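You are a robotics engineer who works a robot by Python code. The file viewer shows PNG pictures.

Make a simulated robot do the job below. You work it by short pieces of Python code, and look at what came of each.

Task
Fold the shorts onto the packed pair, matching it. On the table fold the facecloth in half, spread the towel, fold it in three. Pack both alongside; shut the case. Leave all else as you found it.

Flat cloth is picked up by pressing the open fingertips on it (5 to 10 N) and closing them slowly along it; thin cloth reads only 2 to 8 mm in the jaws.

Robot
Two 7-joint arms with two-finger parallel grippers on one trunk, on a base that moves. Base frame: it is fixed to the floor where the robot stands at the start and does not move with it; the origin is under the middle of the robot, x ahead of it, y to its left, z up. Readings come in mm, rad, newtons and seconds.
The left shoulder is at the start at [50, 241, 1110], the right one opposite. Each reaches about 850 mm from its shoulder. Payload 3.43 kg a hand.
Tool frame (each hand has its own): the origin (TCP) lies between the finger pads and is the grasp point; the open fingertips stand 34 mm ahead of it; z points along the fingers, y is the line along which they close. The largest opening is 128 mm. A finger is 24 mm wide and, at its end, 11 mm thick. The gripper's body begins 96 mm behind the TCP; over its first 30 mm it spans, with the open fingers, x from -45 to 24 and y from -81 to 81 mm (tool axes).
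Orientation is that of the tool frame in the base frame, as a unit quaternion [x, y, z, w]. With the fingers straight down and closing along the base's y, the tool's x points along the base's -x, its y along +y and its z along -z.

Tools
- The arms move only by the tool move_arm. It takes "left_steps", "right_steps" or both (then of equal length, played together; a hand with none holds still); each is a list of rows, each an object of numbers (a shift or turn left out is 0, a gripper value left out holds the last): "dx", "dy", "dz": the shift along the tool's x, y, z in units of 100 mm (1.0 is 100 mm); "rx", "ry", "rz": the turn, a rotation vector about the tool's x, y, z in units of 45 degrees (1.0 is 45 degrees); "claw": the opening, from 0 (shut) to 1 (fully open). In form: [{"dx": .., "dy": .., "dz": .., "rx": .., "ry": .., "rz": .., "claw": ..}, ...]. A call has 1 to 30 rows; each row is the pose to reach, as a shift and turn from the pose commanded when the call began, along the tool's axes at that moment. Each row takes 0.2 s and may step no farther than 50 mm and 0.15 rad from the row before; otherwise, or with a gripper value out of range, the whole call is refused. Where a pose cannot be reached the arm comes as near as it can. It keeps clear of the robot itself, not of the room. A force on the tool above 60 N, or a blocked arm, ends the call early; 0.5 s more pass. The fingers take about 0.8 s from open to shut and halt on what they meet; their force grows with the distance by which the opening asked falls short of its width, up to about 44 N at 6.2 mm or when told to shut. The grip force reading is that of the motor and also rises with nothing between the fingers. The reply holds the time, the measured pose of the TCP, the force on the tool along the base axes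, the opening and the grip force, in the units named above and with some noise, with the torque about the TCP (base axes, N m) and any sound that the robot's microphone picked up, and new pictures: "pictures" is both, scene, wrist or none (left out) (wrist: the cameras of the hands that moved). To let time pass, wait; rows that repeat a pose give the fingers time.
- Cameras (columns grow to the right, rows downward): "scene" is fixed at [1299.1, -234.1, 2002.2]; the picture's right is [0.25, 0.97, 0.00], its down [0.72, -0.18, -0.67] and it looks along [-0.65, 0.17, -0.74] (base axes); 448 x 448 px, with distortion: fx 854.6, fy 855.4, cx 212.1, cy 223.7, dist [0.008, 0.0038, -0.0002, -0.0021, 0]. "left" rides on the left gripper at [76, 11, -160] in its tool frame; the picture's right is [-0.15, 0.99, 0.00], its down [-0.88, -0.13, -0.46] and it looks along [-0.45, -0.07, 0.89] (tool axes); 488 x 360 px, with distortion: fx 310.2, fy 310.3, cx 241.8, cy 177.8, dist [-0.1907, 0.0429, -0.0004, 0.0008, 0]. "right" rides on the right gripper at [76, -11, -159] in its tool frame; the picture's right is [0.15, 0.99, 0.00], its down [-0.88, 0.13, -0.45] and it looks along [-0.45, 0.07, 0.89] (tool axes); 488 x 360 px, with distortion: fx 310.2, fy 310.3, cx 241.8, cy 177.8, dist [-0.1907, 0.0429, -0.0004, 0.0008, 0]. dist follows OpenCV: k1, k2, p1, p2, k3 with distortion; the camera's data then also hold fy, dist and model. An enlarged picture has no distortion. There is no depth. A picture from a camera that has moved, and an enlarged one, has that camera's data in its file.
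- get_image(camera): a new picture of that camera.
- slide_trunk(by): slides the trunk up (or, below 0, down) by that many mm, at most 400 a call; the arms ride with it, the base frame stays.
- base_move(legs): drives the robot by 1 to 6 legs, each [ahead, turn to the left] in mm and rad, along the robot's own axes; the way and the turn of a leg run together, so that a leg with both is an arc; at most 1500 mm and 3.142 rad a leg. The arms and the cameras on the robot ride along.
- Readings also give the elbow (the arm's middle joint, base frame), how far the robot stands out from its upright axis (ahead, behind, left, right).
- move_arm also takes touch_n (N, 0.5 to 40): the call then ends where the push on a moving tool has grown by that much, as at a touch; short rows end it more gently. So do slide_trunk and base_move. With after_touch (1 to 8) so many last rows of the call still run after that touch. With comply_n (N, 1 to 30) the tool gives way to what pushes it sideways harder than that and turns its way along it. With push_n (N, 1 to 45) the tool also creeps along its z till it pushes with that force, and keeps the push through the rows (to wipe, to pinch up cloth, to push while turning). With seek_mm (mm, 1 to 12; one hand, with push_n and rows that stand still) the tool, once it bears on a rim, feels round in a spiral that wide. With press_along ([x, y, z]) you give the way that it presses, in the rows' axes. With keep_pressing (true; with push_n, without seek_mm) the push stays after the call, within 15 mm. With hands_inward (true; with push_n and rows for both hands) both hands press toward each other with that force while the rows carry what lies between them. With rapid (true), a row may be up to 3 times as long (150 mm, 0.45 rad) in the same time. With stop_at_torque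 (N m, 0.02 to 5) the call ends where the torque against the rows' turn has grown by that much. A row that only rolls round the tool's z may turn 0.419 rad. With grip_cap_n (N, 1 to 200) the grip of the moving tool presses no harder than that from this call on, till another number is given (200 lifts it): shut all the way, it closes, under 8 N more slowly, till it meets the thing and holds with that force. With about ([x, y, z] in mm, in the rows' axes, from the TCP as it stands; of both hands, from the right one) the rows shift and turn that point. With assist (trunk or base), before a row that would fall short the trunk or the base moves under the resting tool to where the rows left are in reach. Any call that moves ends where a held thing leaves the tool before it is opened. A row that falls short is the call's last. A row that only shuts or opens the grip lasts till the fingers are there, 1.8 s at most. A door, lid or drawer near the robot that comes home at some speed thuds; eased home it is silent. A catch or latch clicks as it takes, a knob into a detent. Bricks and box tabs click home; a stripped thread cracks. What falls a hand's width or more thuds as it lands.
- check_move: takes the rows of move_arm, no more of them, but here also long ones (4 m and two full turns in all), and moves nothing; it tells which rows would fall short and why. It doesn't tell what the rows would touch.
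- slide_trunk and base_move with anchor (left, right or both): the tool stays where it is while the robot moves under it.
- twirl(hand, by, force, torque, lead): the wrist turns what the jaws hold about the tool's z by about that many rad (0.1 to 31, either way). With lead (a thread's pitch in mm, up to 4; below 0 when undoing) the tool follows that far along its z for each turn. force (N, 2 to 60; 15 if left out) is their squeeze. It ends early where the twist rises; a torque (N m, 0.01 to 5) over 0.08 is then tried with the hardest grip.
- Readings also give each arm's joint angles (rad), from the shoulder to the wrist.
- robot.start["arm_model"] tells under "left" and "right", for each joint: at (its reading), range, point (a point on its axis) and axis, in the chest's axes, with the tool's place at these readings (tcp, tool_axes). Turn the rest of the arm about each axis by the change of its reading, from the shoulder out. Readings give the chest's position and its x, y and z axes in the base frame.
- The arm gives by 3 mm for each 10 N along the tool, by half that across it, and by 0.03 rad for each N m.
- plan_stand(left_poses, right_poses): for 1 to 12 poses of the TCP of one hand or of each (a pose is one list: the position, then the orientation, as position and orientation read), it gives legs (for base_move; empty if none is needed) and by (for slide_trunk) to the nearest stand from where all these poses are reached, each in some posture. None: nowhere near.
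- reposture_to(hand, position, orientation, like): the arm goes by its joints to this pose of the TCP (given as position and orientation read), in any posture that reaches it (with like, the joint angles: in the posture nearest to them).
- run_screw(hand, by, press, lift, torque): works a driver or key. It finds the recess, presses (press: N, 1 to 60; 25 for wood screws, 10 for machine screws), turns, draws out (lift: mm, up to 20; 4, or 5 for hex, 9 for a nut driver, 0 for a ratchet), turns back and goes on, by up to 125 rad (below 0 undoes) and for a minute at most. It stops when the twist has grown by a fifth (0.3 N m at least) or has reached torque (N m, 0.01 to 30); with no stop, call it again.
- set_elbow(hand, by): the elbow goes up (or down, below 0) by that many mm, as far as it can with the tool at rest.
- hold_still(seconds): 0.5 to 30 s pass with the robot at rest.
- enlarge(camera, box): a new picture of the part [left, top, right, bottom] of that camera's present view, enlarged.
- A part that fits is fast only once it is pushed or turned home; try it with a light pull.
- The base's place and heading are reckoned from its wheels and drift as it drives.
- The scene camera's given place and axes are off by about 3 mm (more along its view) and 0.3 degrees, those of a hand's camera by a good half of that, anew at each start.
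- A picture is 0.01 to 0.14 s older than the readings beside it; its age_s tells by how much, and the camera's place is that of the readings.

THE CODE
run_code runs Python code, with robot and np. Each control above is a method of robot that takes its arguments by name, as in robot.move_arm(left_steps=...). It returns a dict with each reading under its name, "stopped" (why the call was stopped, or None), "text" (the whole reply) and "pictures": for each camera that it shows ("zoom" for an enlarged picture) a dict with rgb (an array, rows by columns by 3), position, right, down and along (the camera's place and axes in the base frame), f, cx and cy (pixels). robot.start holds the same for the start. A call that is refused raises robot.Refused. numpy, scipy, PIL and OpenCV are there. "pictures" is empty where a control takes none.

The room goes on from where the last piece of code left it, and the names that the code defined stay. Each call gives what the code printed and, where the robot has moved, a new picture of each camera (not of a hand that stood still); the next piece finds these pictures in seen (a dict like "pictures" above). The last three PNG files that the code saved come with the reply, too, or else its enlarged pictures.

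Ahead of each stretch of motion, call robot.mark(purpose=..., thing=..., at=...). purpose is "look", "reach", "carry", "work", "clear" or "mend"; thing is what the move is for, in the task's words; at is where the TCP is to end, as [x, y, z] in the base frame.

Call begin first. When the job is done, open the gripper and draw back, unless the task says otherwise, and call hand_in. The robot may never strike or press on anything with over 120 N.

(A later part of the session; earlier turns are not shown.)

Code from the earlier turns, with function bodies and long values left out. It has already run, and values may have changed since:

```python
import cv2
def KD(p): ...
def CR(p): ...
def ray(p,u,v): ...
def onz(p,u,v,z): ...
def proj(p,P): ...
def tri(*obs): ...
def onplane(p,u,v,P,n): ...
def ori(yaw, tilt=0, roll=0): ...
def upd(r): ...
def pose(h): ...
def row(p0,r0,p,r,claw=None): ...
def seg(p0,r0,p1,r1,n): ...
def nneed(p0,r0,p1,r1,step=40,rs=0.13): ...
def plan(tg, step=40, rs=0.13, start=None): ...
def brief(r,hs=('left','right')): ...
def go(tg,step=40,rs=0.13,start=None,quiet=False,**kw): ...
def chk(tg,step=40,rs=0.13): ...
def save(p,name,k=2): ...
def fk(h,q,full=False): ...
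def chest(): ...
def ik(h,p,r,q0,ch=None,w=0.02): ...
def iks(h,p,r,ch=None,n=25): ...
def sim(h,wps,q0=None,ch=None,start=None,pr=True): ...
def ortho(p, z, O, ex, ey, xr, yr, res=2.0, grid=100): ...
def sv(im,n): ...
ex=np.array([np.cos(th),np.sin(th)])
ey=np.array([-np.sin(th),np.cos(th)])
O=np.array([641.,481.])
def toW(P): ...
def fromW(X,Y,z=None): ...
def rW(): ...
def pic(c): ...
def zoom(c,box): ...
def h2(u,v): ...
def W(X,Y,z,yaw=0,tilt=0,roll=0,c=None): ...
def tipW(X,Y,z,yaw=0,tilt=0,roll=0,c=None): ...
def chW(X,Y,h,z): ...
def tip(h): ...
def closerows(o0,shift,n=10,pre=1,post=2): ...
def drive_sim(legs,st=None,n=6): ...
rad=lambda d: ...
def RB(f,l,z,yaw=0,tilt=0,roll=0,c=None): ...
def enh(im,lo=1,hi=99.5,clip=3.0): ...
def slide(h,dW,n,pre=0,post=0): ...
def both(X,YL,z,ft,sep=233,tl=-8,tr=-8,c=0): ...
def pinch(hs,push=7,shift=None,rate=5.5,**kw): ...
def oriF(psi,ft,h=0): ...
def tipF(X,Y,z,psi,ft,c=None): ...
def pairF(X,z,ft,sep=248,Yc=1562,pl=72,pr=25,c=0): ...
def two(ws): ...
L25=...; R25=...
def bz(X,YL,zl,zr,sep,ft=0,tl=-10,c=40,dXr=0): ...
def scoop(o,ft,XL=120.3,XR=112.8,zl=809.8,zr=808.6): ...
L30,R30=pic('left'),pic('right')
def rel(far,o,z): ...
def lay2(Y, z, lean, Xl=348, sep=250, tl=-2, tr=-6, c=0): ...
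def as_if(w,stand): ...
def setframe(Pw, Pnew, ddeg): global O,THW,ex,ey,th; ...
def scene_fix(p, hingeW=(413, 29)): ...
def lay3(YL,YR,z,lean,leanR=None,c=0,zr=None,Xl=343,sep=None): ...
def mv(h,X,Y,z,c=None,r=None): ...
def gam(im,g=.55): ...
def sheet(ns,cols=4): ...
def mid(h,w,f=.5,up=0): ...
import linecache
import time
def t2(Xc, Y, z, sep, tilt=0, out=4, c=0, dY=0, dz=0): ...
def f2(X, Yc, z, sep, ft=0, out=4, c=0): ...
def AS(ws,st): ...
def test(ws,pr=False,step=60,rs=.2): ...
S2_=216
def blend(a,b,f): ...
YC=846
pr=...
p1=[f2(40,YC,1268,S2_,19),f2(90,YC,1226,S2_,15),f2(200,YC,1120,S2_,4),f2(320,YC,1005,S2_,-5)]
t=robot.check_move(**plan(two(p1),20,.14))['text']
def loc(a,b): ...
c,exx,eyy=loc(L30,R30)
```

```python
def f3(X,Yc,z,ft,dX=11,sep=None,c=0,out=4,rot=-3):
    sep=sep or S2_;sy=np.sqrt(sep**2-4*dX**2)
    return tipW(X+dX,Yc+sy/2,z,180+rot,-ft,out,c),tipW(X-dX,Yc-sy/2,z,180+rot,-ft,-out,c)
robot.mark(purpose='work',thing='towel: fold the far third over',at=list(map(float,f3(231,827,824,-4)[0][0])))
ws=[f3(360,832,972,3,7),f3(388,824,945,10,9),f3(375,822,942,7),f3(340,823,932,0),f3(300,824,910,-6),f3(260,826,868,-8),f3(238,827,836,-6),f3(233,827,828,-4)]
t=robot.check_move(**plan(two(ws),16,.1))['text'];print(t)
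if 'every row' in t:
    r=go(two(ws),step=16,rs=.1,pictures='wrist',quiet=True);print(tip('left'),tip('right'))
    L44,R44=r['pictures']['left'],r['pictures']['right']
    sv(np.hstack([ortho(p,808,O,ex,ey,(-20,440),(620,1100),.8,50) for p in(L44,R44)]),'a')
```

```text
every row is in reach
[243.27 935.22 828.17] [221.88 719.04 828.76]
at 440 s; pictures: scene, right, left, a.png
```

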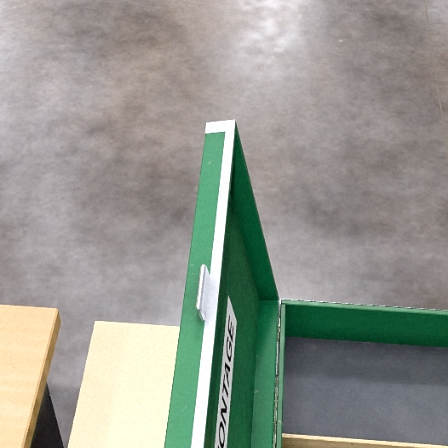

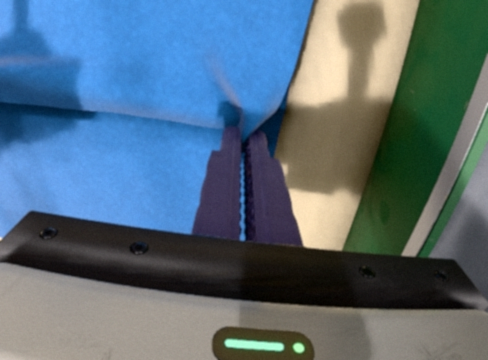

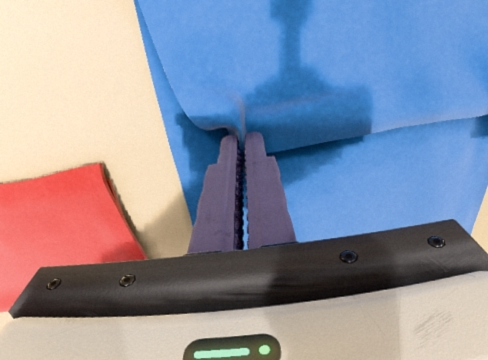

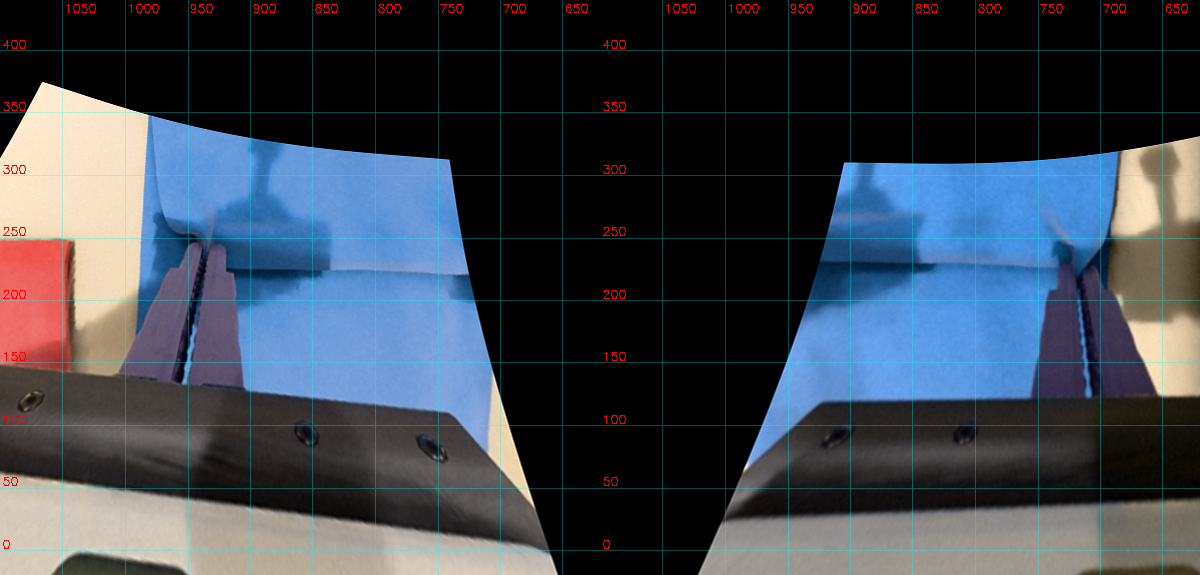

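```python
robot.mark(purpose='clear',thing='towel: far flap',at=list(map(float,tipW(243,955,860,177,4,4)[0])))
def rl(oL,oR,z): return tipW(243,935+max(oL-4,0)/2,z,177,4,3,oL),tipW(218,719-max(oR-4,0)/2,z,177,4,-3,oR)
ws=[rl(0,0,823),rl(18,16,823),rl(34,26,824),rl(48,32,826),rl(52,34,850)]
def rot_both(X,Yc,z,sep,c,rot=-3,tl=-8,ft=0):
    a=rad(rot);dx,dy=-np.sin(a)*sep/2,np.cos(a)*sep/2
    return tipW(X+dx,Yc+dy,z,90+rot,tl,-ft,c),tipW(X-dx,Yc-dy,z,-90+rot,tl,ft,c)
end=rot_both(150,848,1000,246,42)
m=(tipW(215,985,930,150,0,4,46),tipW(200,705,930,-150,0,-4,42))
t=robot.check_move(**plan(two(ws+[m,end]),40,.14))['text'];print(t,len(plan(two(ws+[m,end]),40,.14)['left_steps']))
if 'every row' in t:
    r=go(two(ws+[m,end]),step=40,rs=.14,pictures='wrist',quiet=True);print(tip('left'),tip('right'))
    L45,R45=r['pictures']['left'],r['pictures']['right']
    sv(np.hstack([enh(ortho(p,806,O,ex,ey,(-20,440),(620,1100),.7,50),clip=2) for p in(L45,R45)]),'a')
```

```text
every row is in reach 18
[ 156.8   970.15 1000.73] [143.07 724.68 999.16]
at 444 s; pictures: scene, right, left, a.png
```

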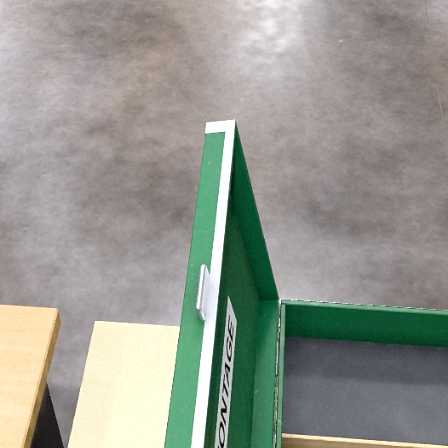

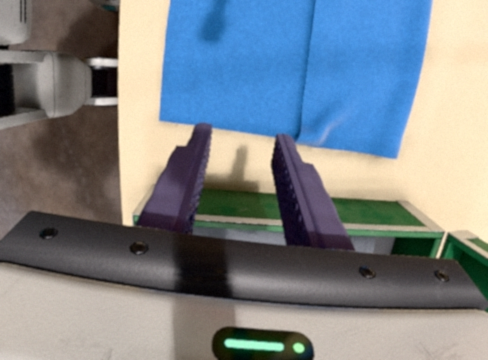

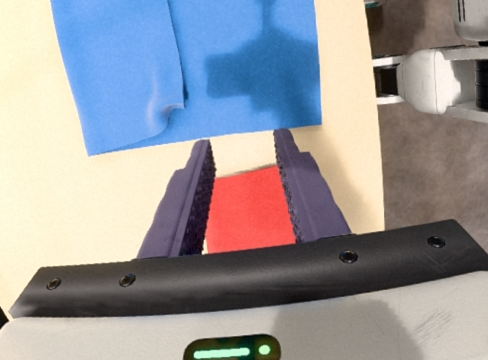

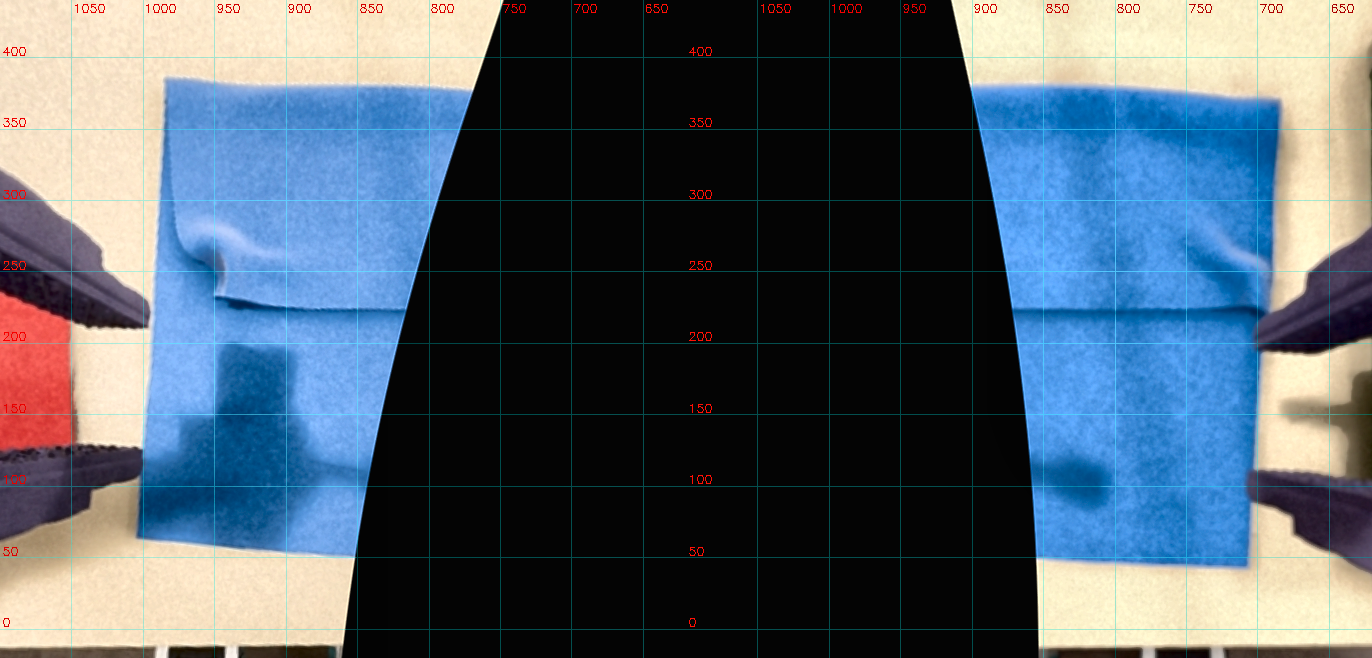

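```python
ZA=zoom('left',[120,70,210,150]);sv(cv2.resize(enh(ZA['rgb'],clip=2),None,fx=2,fy=2,interpolation=cv2.INTER_CUBIC),'a')
sv(enh(ortho(ZA,812,O,ex,ey,(200,310),(880,1010),.15,10),clip=2),'b')
ZB=zoom('right',[270,90,360,165]);sv(cv2.resize(enh(ZB['rgb'],clip=2),None,fx=2,fy=2,interpolation=cv2.INTER_CUBIC),'c')
print(toW(ZA['position']))
```

```text
[ 142.89  922.93 1202.7 ]
at 444 s; pictures: a.png, b.png, c.png
```

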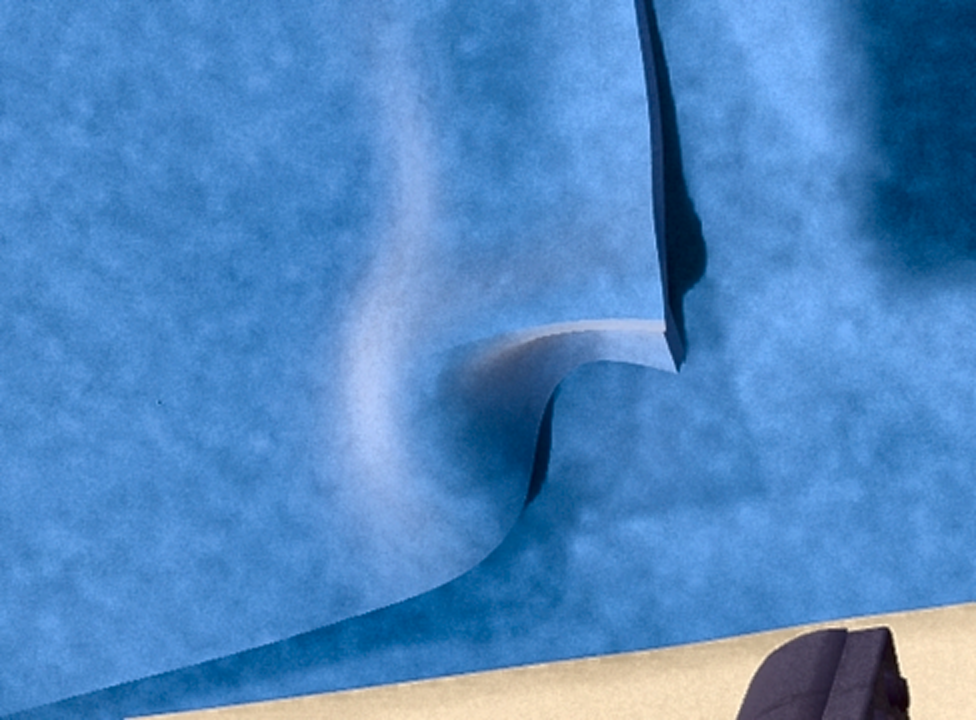

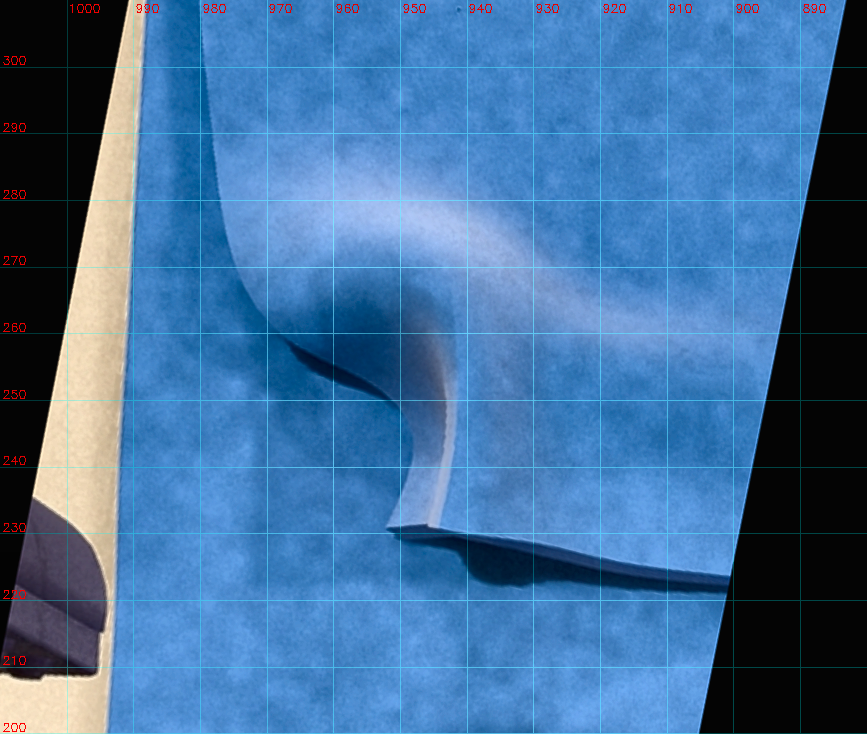

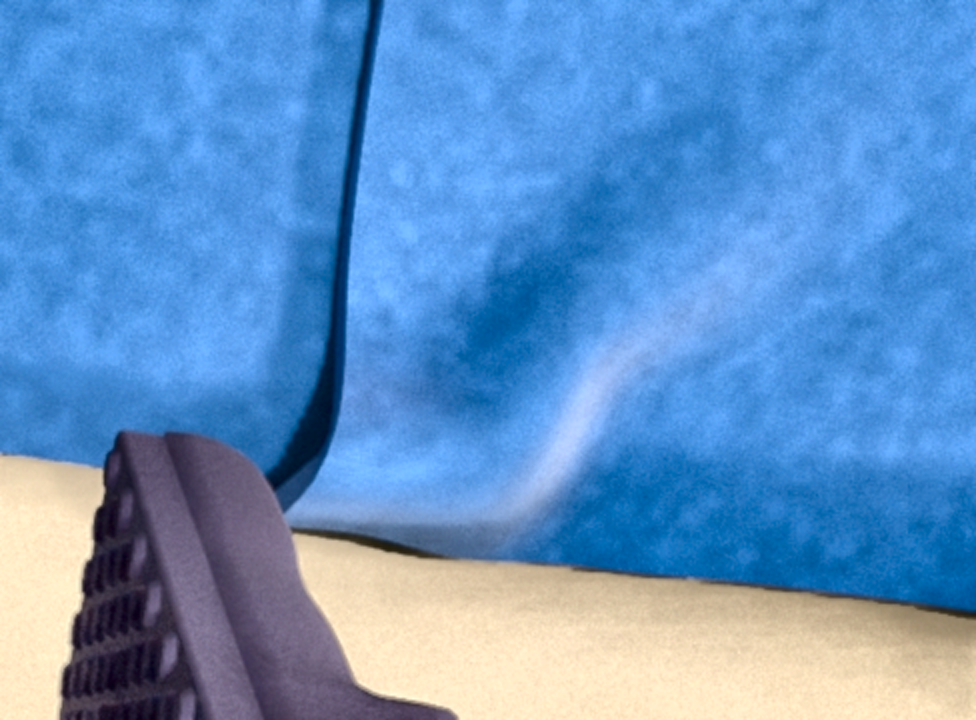

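```python
def pr2(X,Yc,z,c,sep=246,ft=0,rot=-3.7): return rot_both(X,Yc,z,sep,c,rot,-8,ft)
robot.mark(purpose='reach',thing='towel: near corners',at=list(map(float,pr2(80.5,854,806,42)[0][0])))
r=go(two([pr2(82,854,850,42),pr2(80.5,854,809,42)]),step=30,quiet=True)
r=upd(robot.move_arm(left_steps=[{}]*5,right_steps=[{}]*5,push_n=7));print(tip('left'),tip('right'),r['left_ft_force'],r['right_ft_force'])
a=np.hstack([zoom('left',[150,70,350,220])['rgb'],zoom('right',[150,70,350,220])['rgb']])
robot.mark(purpose='work',thing='towel: fold the near third over',at=list(map(float,pr2(330,838,830,0)[0][0])))
r=pinch(['left','right'],shift={'left':-9,'right':9})
sv(np.vstack([a,np.hstack([zoom('left',[150,70,350,220])['rgb'],zoom('right',[150,70,350,220])['rgb']])]),'a')
```

```text
[ 87.47 976.57 804.91] [ 73.01 732.31 804.43] [2.4, -0.8, 6.4] [1.4, -0.5, 6.7]
None [('left', 4.1, 44.0, array([ 95.6, 975.3, 804.9])), ('right', 4.4, 28.3, array([ 80.3, 732.5, 804.3]))]
at 450 s; pictures: scene, right, left, a.png
```

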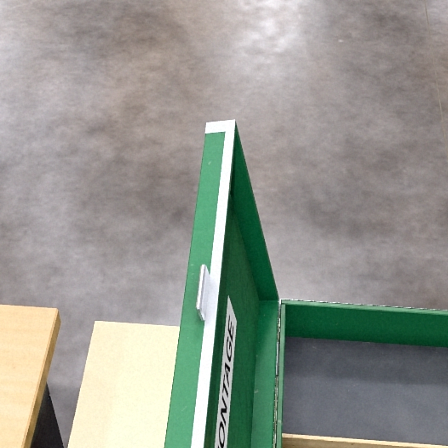

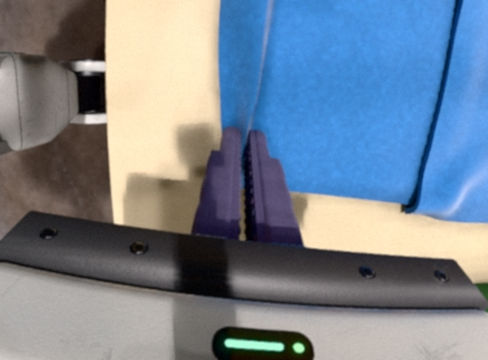

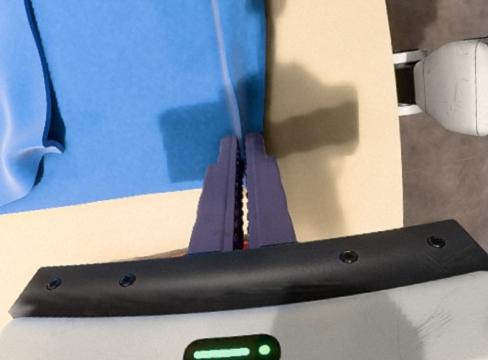

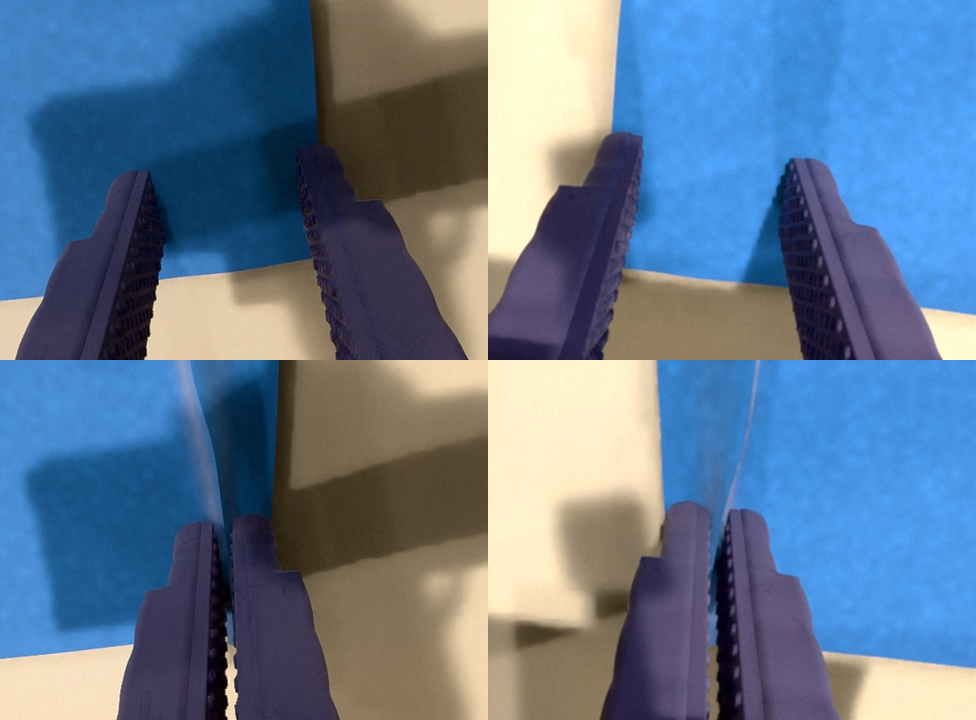

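```python
Lq2,Rq2=pic('left'),pic('right')
print('inner edge',toW(onz(Lq2,24,30,810)).round(),toW(onz(Rq2,447,50,810)).round(),' before',toW(onz(L45,174,30,810)).round(),toW(onz(R45,312,30,810)).round())
sv(np.hstack([enh(ortho(p,808,O,ex,ey,(20,300),(660,1040),.6,20),clip=2) for p in(Lq2,Rq2)]),'a')
```

```text
inner edge [221. 863. 810.] [211. 813. 810.]  before [222. 855. 810.] [223. 834. 810.]
at 450 s; pictures: a.png
```

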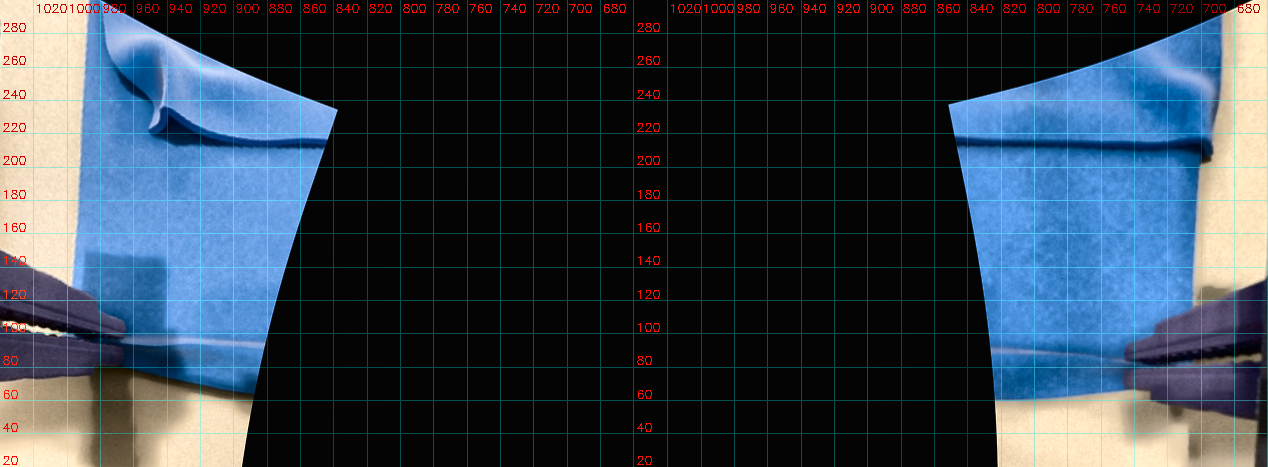

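```python
def pf(X,z,ft,c=0): return rot_both(X,854-(X-88)*.062,z,243,c,-3.3,-8,ft)
ws=[pf(104,848,0),pf(143,892,-4),pf(207,912,-8),pf(266,894,-8),pf(305,860,-5),pf(321,829,-2)]
t=robot.check_move(**plan(two(ws),18))['text'];print(t)
if 'every row' in t:
    r=go(two(ws),step=18,pictures='wrist',quiet=True);print(tip('left'),tip('right'))
    L46,R46=r['pictures']['left'],r['pictures']['right']
    sv(np.hstack([enh(ortho(p,812,O,ex,ey,(160,420),(660,1020),.55,20),clip=2) for p in(L46,R46)]),'a')
```

```text
every row is in reach
[327.97 960.82 826.28] [315.56 717.82 826.77]
at 454 s; pictures: scene, right, left, a.png
```

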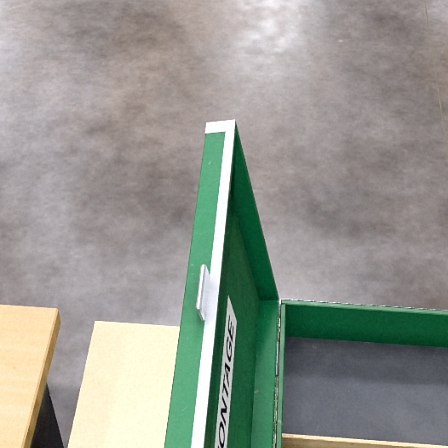

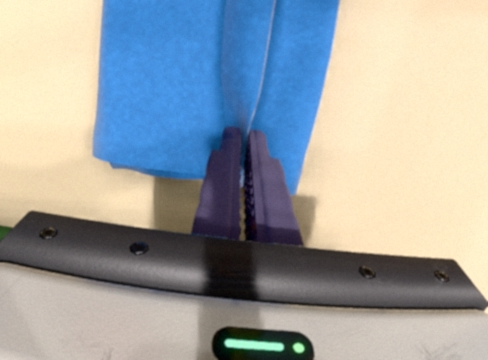

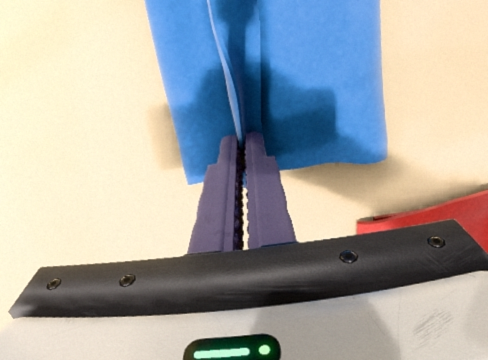

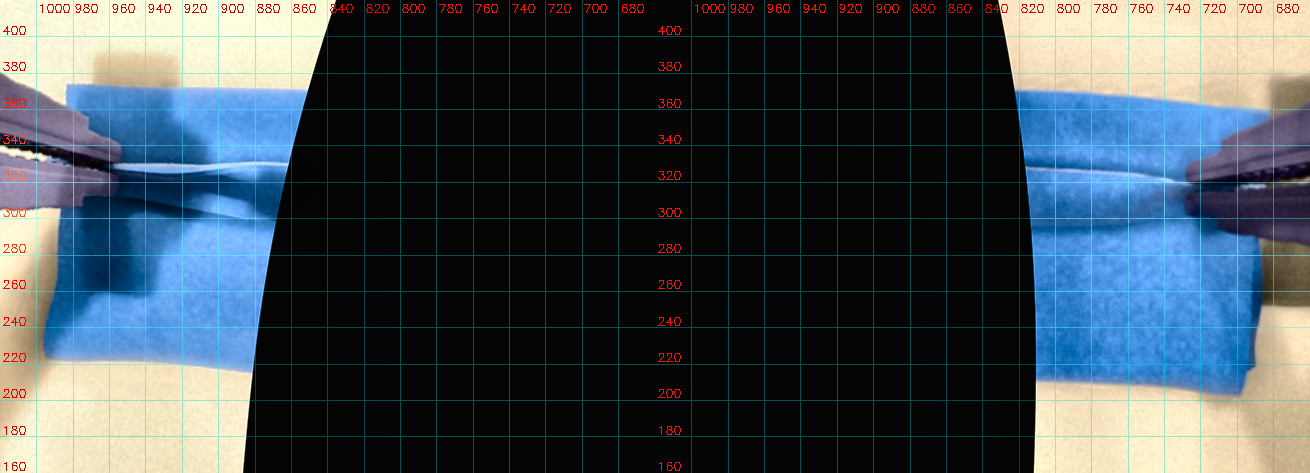

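```python
robot.mark(purpose='clear',thing='towel',at=list(map(float,pf(360,900,0)[0][0])))
def rel2(near,o,z):
    return rot_both(near+o/2,839-(near-320)*.05,z,243,o,-3.0,-8,0)
ws=[pf(322,825,-1),rel2(320,16,825),rel2(322,26,825),rel2(328,32,825),rel2(336,36,825),rel2(344,38,825),rel2(352,40,825),rel2(360,40,825.5),rel2(368,40,828),rel2(371,40,845),rel2(320,46,905)]
t=robot.check_move(**plan(two(ws),25))['text'];print(t)
if 'every row' in t:
    r=go(two(ws),step=25,pictures='wrist',quiet=True);print(tip('left'),tip('right'))
    L47,R47=r['pictures']['left'],r['pictures']['right']
    sv(np.hstack([enh(ortho(p,814,O,ex,ey,(160,420),(660,1020),.55,20),clip=2) for p in(L47,R47)]),'a')
```

```text
left hand would fall short: row 9, 10 (row 9: the arm is stretched; short by 11.0 mm and 0.0 rad; another posture of the arm reaches the last pose; with assist the robot looks for a place from which the rows are in reach)
at 454 s; pictures: scene
```

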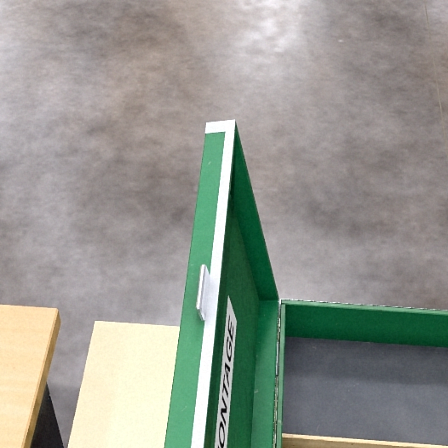

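```python
def rel2(near,o,z,ft=0):
    return rot_both(near+o/2,839-(near-320)*.05,z+(o/2+6)*np.sin(rad(ft)),243,o,-3.0,-8,ft)
ws=[pf(322,825,-1),rel2(320,16,825),rel2(322,26,825),rel2(328,32,825,1),rel2(336,35,825,2),rel2(344,36,825,3),rel2(352,36,825,4),rel2(360,36,825.5,5),rel2(368,36,828,6),rel2(369,36,845,6),rel2(320,46,905,2)]
t=robot.check_move(**plan(two(ws),25))['text'];print(t)
if 'every row' in t:
    r=go(two(ws),step=25,pictures='wrist',quiet=True);print(tip('left'),tip('right'))
    L47,R47=r['pictures']['left'],r['pictures']['right']
    sv(np.hstack([enh(ortho(p,814,O,ex,ey,(160,420),(660,1020),.55,20),clip=2) for p in(L47,R47)]),'a')
```

```text
every row is in reach
[349.55 960.31 905.15] [337.16 717.87 905.45]
at 457 s; pictures: scene, right, left, a.png
```

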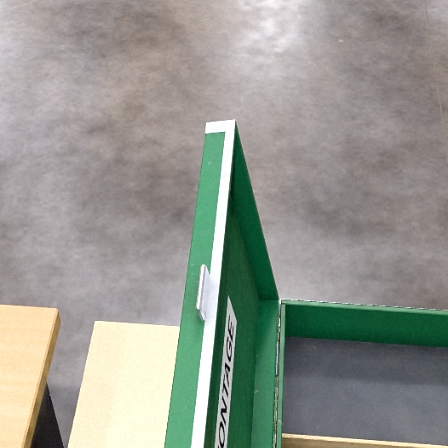

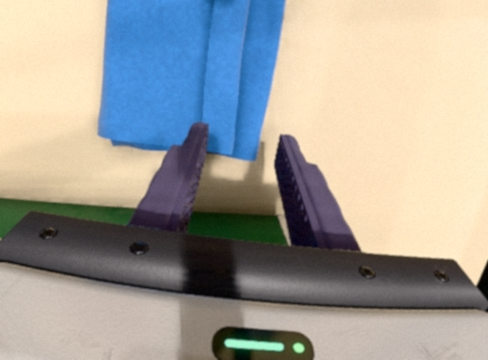

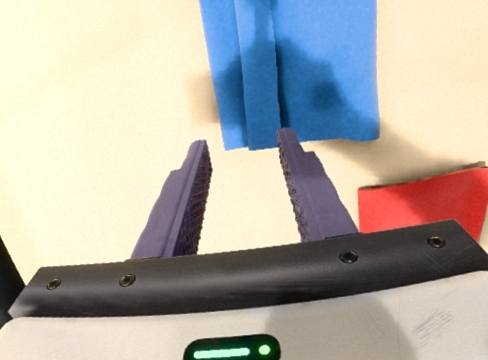

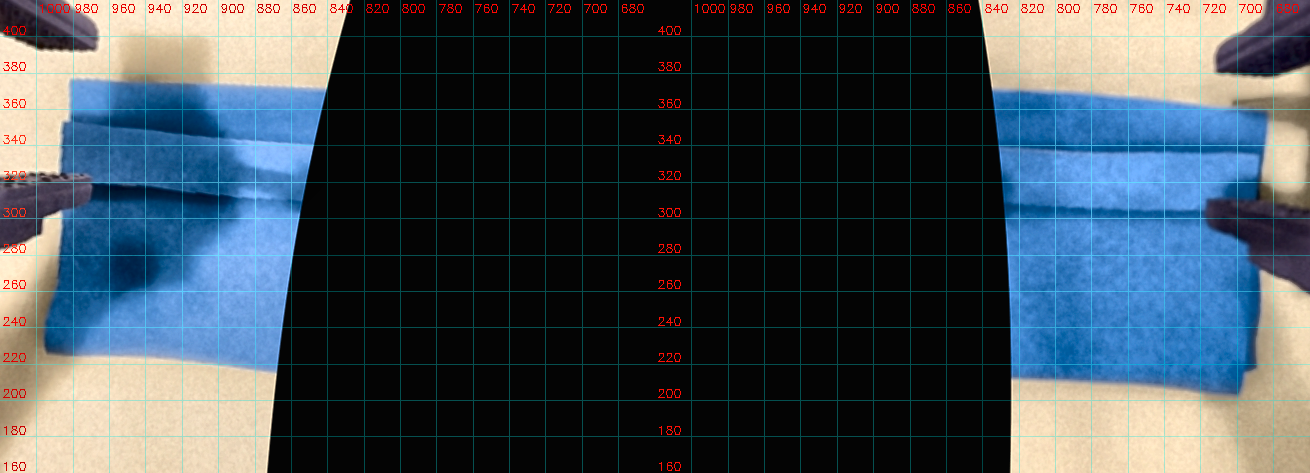

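```python
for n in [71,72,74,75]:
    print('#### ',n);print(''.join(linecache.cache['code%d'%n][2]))
a=zoom('left',[200,90,330,170])['rgb'];b=zoom('right',[150,90,280,175])['rgb']
sv(cv2.resize(np.hstack([enh(a,clip=2),enh(b,clip=2)]),None,fx=1.8,fy=1.8,interpolation=cv2.INTER_CUBIC),'b')
for nm,p,q in(('L',L46,L47),('R',R46,R47)): print(toW(p['position']),toW(q['position']))
```

```text
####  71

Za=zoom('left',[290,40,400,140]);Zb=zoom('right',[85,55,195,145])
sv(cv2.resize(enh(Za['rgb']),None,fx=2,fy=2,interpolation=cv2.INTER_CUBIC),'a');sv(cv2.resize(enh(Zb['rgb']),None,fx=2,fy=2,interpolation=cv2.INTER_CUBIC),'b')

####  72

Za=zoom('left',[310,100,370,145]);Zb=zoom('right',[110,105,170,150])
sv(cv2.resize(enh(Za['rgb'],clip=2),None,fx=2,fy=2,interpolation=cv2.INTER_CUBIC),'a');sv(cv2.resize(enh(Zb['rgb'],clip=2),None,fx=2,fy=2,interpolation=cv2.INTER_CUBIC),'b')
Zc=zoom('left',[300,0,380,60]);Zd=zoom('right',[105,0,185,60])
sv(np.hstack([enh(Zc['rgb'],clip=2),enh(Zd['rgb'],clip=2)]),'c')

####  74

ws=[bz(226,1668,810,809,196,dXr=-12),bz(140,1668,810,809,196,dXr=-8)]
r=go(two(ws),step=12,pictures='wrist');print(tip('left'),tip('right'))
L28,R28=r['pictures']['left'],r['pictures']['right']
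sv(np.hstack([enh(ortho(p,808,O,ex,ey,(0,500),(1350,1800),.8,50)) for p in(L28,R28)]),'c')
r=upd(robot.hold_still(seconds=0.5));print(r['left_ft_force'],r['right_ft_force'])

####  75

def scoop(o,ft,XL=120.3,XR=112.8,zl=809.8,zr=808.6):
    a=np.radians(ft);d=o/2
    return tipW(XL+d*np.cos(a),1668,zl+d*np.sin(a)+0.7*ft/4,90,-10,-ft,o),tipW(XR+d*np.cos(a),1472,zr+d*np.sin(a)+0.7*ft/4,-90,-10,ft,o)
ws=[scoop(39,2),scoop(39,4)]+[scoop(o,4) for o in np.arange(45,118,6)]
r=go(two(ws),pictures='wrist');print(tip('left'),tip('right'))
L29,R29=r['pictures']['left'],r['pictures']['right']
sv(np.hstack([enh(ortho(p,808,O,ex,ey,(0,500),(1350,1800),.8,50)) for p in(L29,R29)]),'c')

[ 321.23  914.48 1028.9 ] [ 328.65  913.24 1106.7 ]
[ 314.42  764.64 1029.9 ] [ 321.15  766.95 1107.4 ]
at 457 s; pictures: b.png
```

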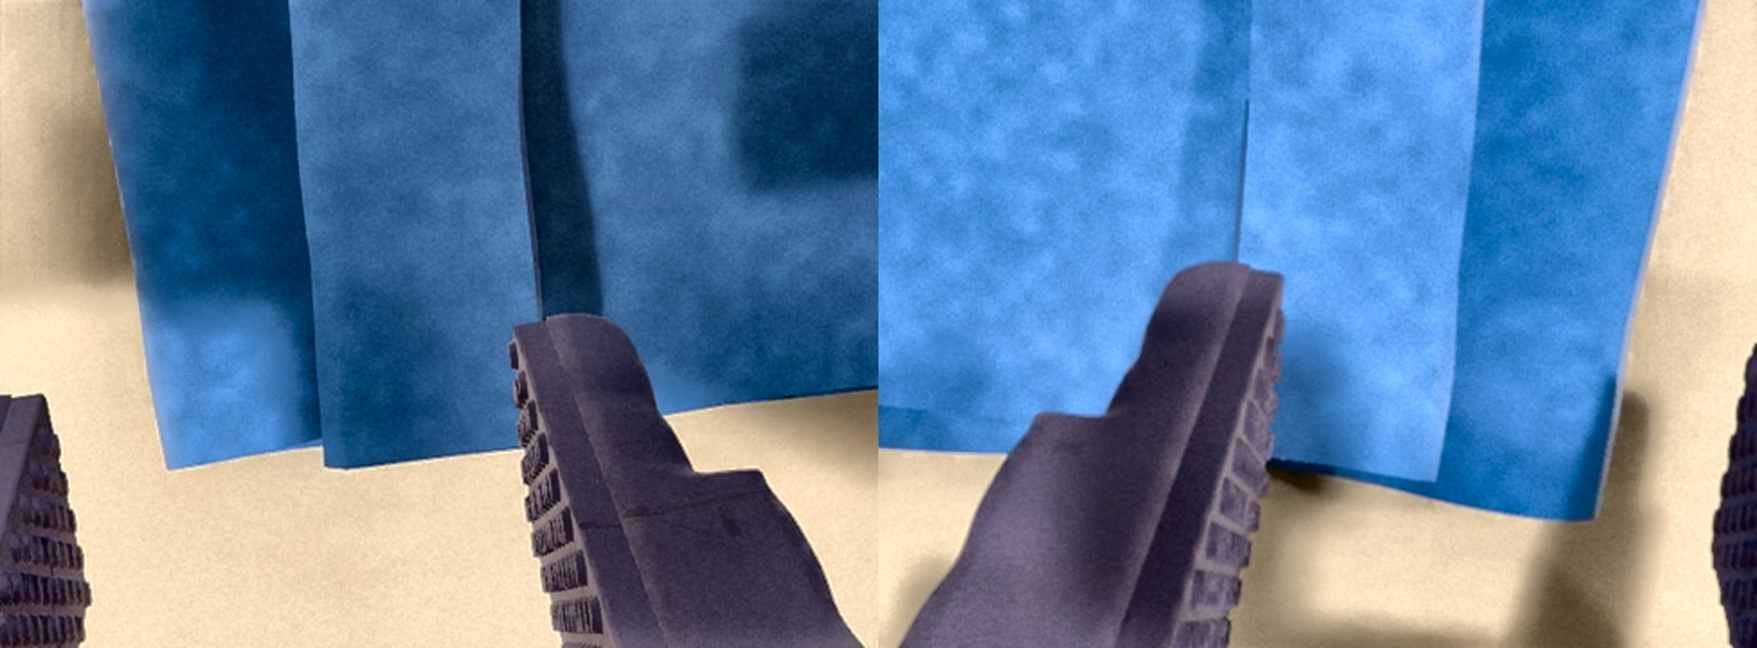

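```python
def scoop2(o,ft,zl,zr,XL=272,XR=260,YL=942,YR=742):
    a=np.radians(ft);d=o/2
    return tipW(XL+d*np.cos(a),YL,zl+d*np.sin(a),87,-10,-ft,o),tipW(XR+d*np.cos(a),YR,zr+d*np.sin(a),-93,-10,ft,o)
robot.mark(purpose='mend',thing='towel: roll the doubled-back hem flat',at=list(map(float,scoop2(110,3,816,816)[0][0])))
ws=[scoop2(18,3,865,865),scoop2(18,3,819,819)]
print(robot.check_move(**plan(two(ws+[scoop2(110,3,815,815)]),30))['text'])
r=go(two(ws),step=28,quiet=True)
r=upd(robot.move_arm(left_steps=[{}]*6,right_steps=[{}]*6,push_n=4,pictures='wrist'));print(tip('left'),tip('right'),r['left_ft_force'],r['right_ft_force'])
L48,R48=r['pictures']['left'],r['pictures']['right']
print([toW(x).round(1) for x in (tri((L47,278,100),(L48,0,0))[0],)] if False else '')
sv(np.hstack([enh(ortho(p,816,O,ex,ey,(160,420),(660,1020),.55,20),clip=2) for p in(L48,R48)]),'a')
```

```text
every row is in reach
[280.65 940.74 815.26] [268.61 743.79 811.54] [1.0, 0.3, 2.4] [-0.9, 0.2, 3.4]
at 460 s; pictures: scene, right, left, a.png
```

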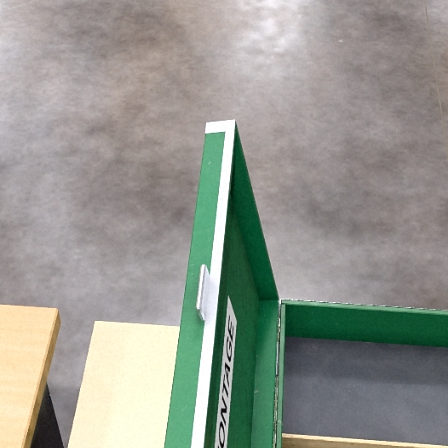

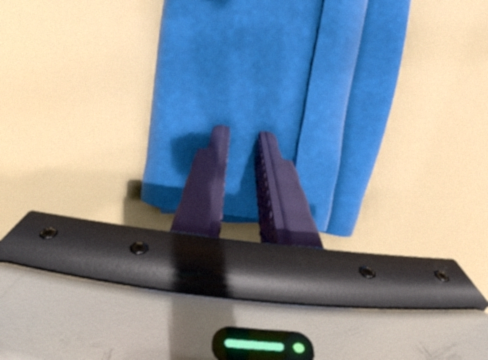

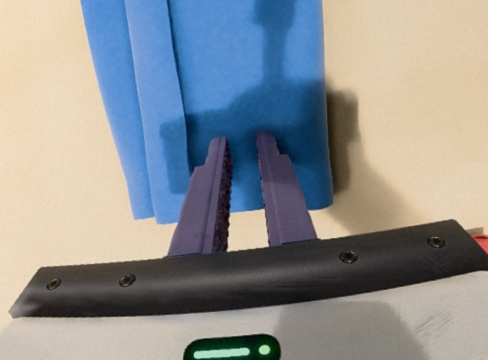

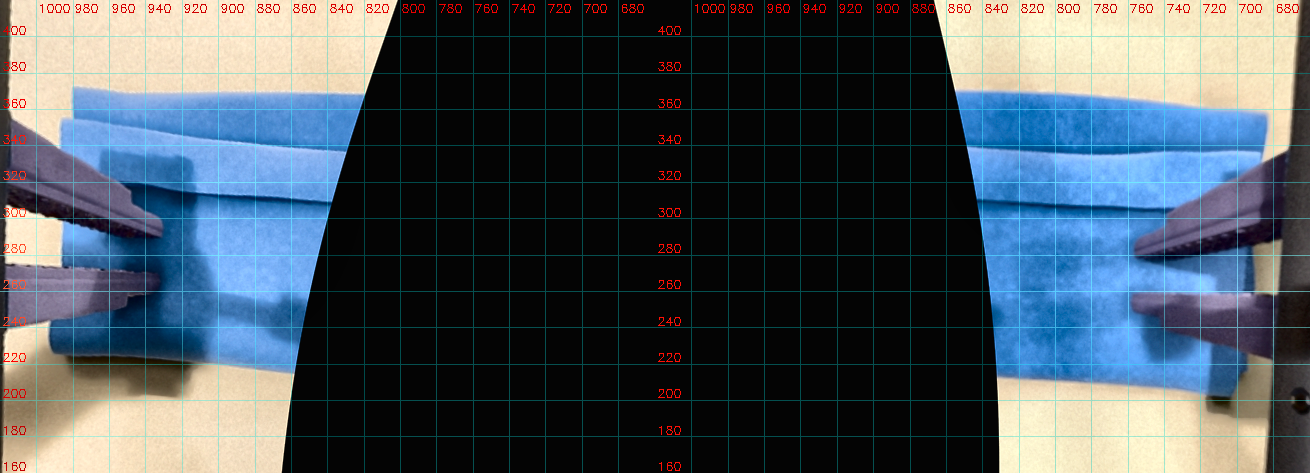

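```python
tl_,tr_=tip('left'),tip('right')
def sc(o,fl,fr):
    d=o/2;a,b=rad(fl),rad(fr)
    return tipW(tl_[0]-9+d*np.cos(a),tl_[1]-(d-9)*.05,tl_[2]-.5+d*np.sin(a)+(fl-3)*.17,87,-10,-fl,o),tipW(tr_[0]-9+d*np.cos(b),tr_[1]-(d-9)*.05,tr_[2]-.5+d*np.sin(b)+(fr-3)*.17,-93,-10,fr,o)
ws=[sc(18,3,4.5)]+[sc(o,3,4.5) for o in np.arange(24,97,6)]
r=go(two(ws),pictures='wrist',quiet=True);print(tip('left'),tip('right'),r['left_ft_force'],r['right_ft_force'])
L49,R49=r['pictures']['left'],r['pictures']['right']
sv(np.hstack([enh(ortho(p,816,O,ex,ey,(160,420),(660,1020),.55,20),clip=2) for p in(L49,R49)]),'a')
```

```text
[319.4  938.98 816.29] [306.67 742.62 814.4 ] [0.7, 2.1, 1.2] [2.1, 0.3, 2.4]
at 463 s; pictures: scene, right, left, a.png
```

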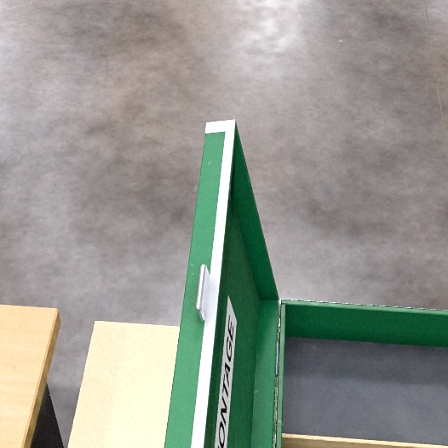

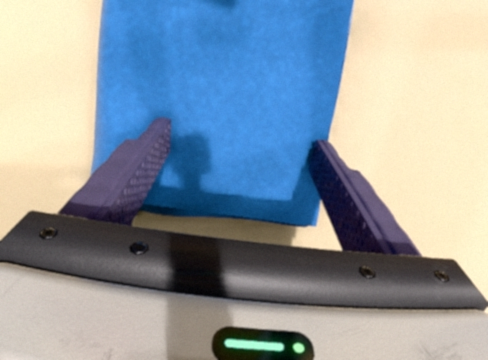

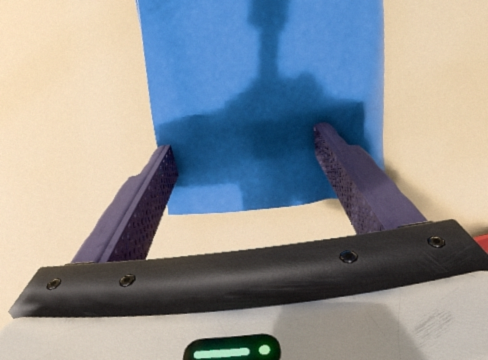

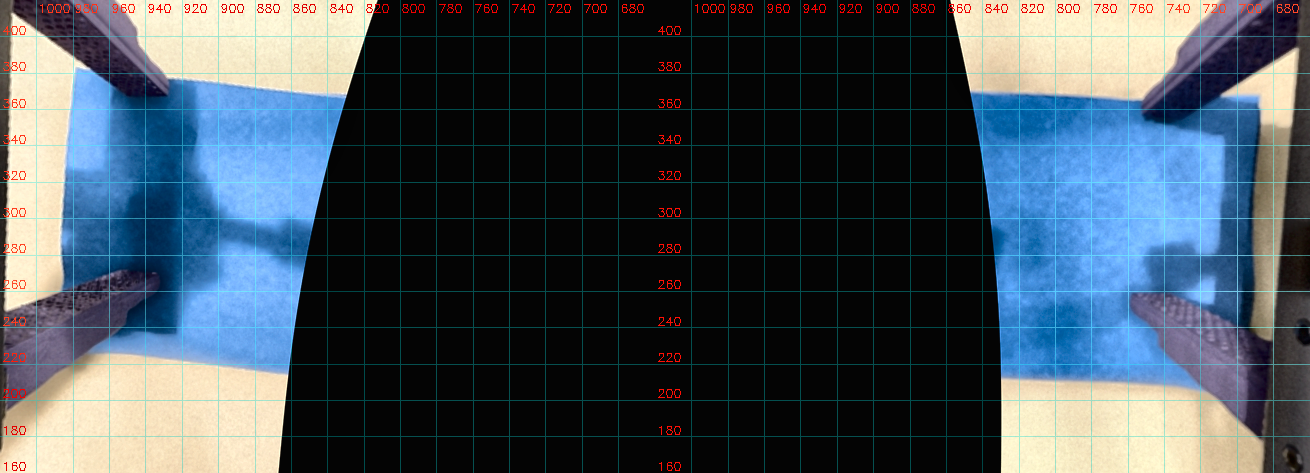

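```python
def g2(z,c=46,XL=361,XR=348,YL=949,YR=716,ft=2): return tipW(XL,YL,z,177,-ft,4,c),tipW(XR,YR,z,177,-ft,-4,c)
robot.mark(purpose='reach',thing='towel, folded in three',at=list(map(float,g2(812)[0][0])))
m0=(tipW(322,942,850,87,-9,-3,90),tipW(309,738,850,-93,-9,3,90))
m1=(tipW(340,955,885,132,-5,2,60),tipW(327,715,885,-138,-5,-2,60))
ws=[m0,m1,g2(865)]
t=robot.check_move(**plan(two(ws+[g2(812)]),35,.14))['text'];print(t)
if 'every row' in t:
    r=go(two(ws),step=35,rs=.14,pictures='wrist',quiet=True);print(tip('left'),tip('right'))
    L50,R50=r['pictures']['left'],r['pictures']['right']
    sv(np.hstack([enh(ortho(p,818,O,ex,ey,(160,440),(650,1020),.55,20),clip=2) for p in(L50,R50)]),'a')
```

```text
every row is in reach
[361.18 948.53 864.79] [347.86 715.49 863.31]
at 467 s; pictures: scene, right, left, a.png
```

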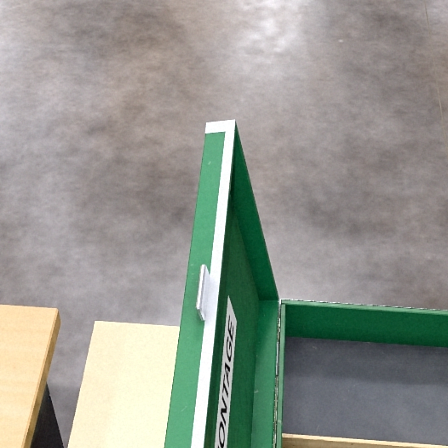

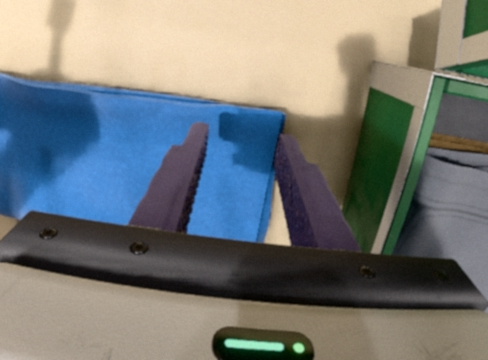

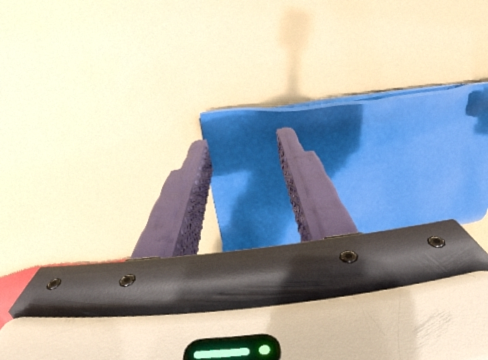

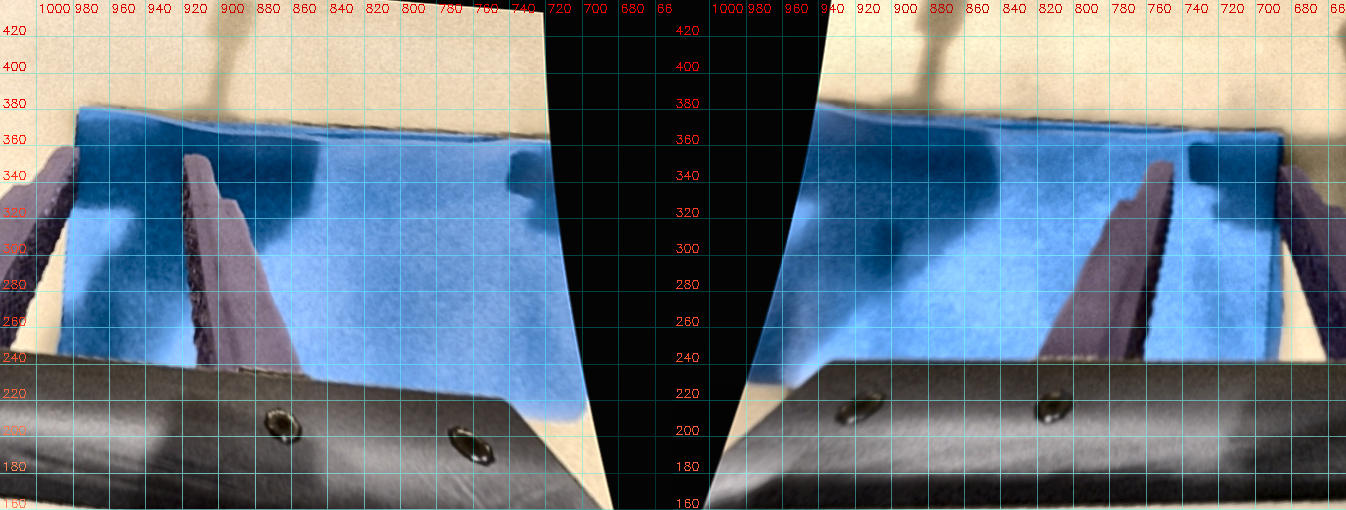

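```python
r=go(two([g2(840,46,363,350,948,716),g2(820,46,364,351,948,716)]),step=22,quiet=True)
r=upd(robot.move_arm(left_steps=[{}]*7,right_steps=[{}]*7,push_n=8));print(tip('left'),tip('right'),r['left_ft_force'],r['right_ft_force'])
a=np.hstack([zoom('left',[150,70,350,220])['rgb'],zoom('right',[150,70,350,220])['rgb']])
r=pinch(['left','right'],push=8,shift={'left':20,'right':-20})
sv(np.vstack([a,np.hstack([zoom('left',[150,70,350,220])['rgb'],zoom('right',[150,70,350,220])['rgb']])]),'a')
```

```text
[364.08 947.16 810.6 ] [352.3  716.52 809.3 ] [0.8, -0.5, 6.6] [0.3, 1.2, 7.9]
None [('left', 7.8, 34.2, array([363.8, 928.6, 809.8])), ('right', 8.7, 31.3, array([354.2, 735.5, 809.3]))]
at 472 s; pictures: scene, right, left, a.png
```

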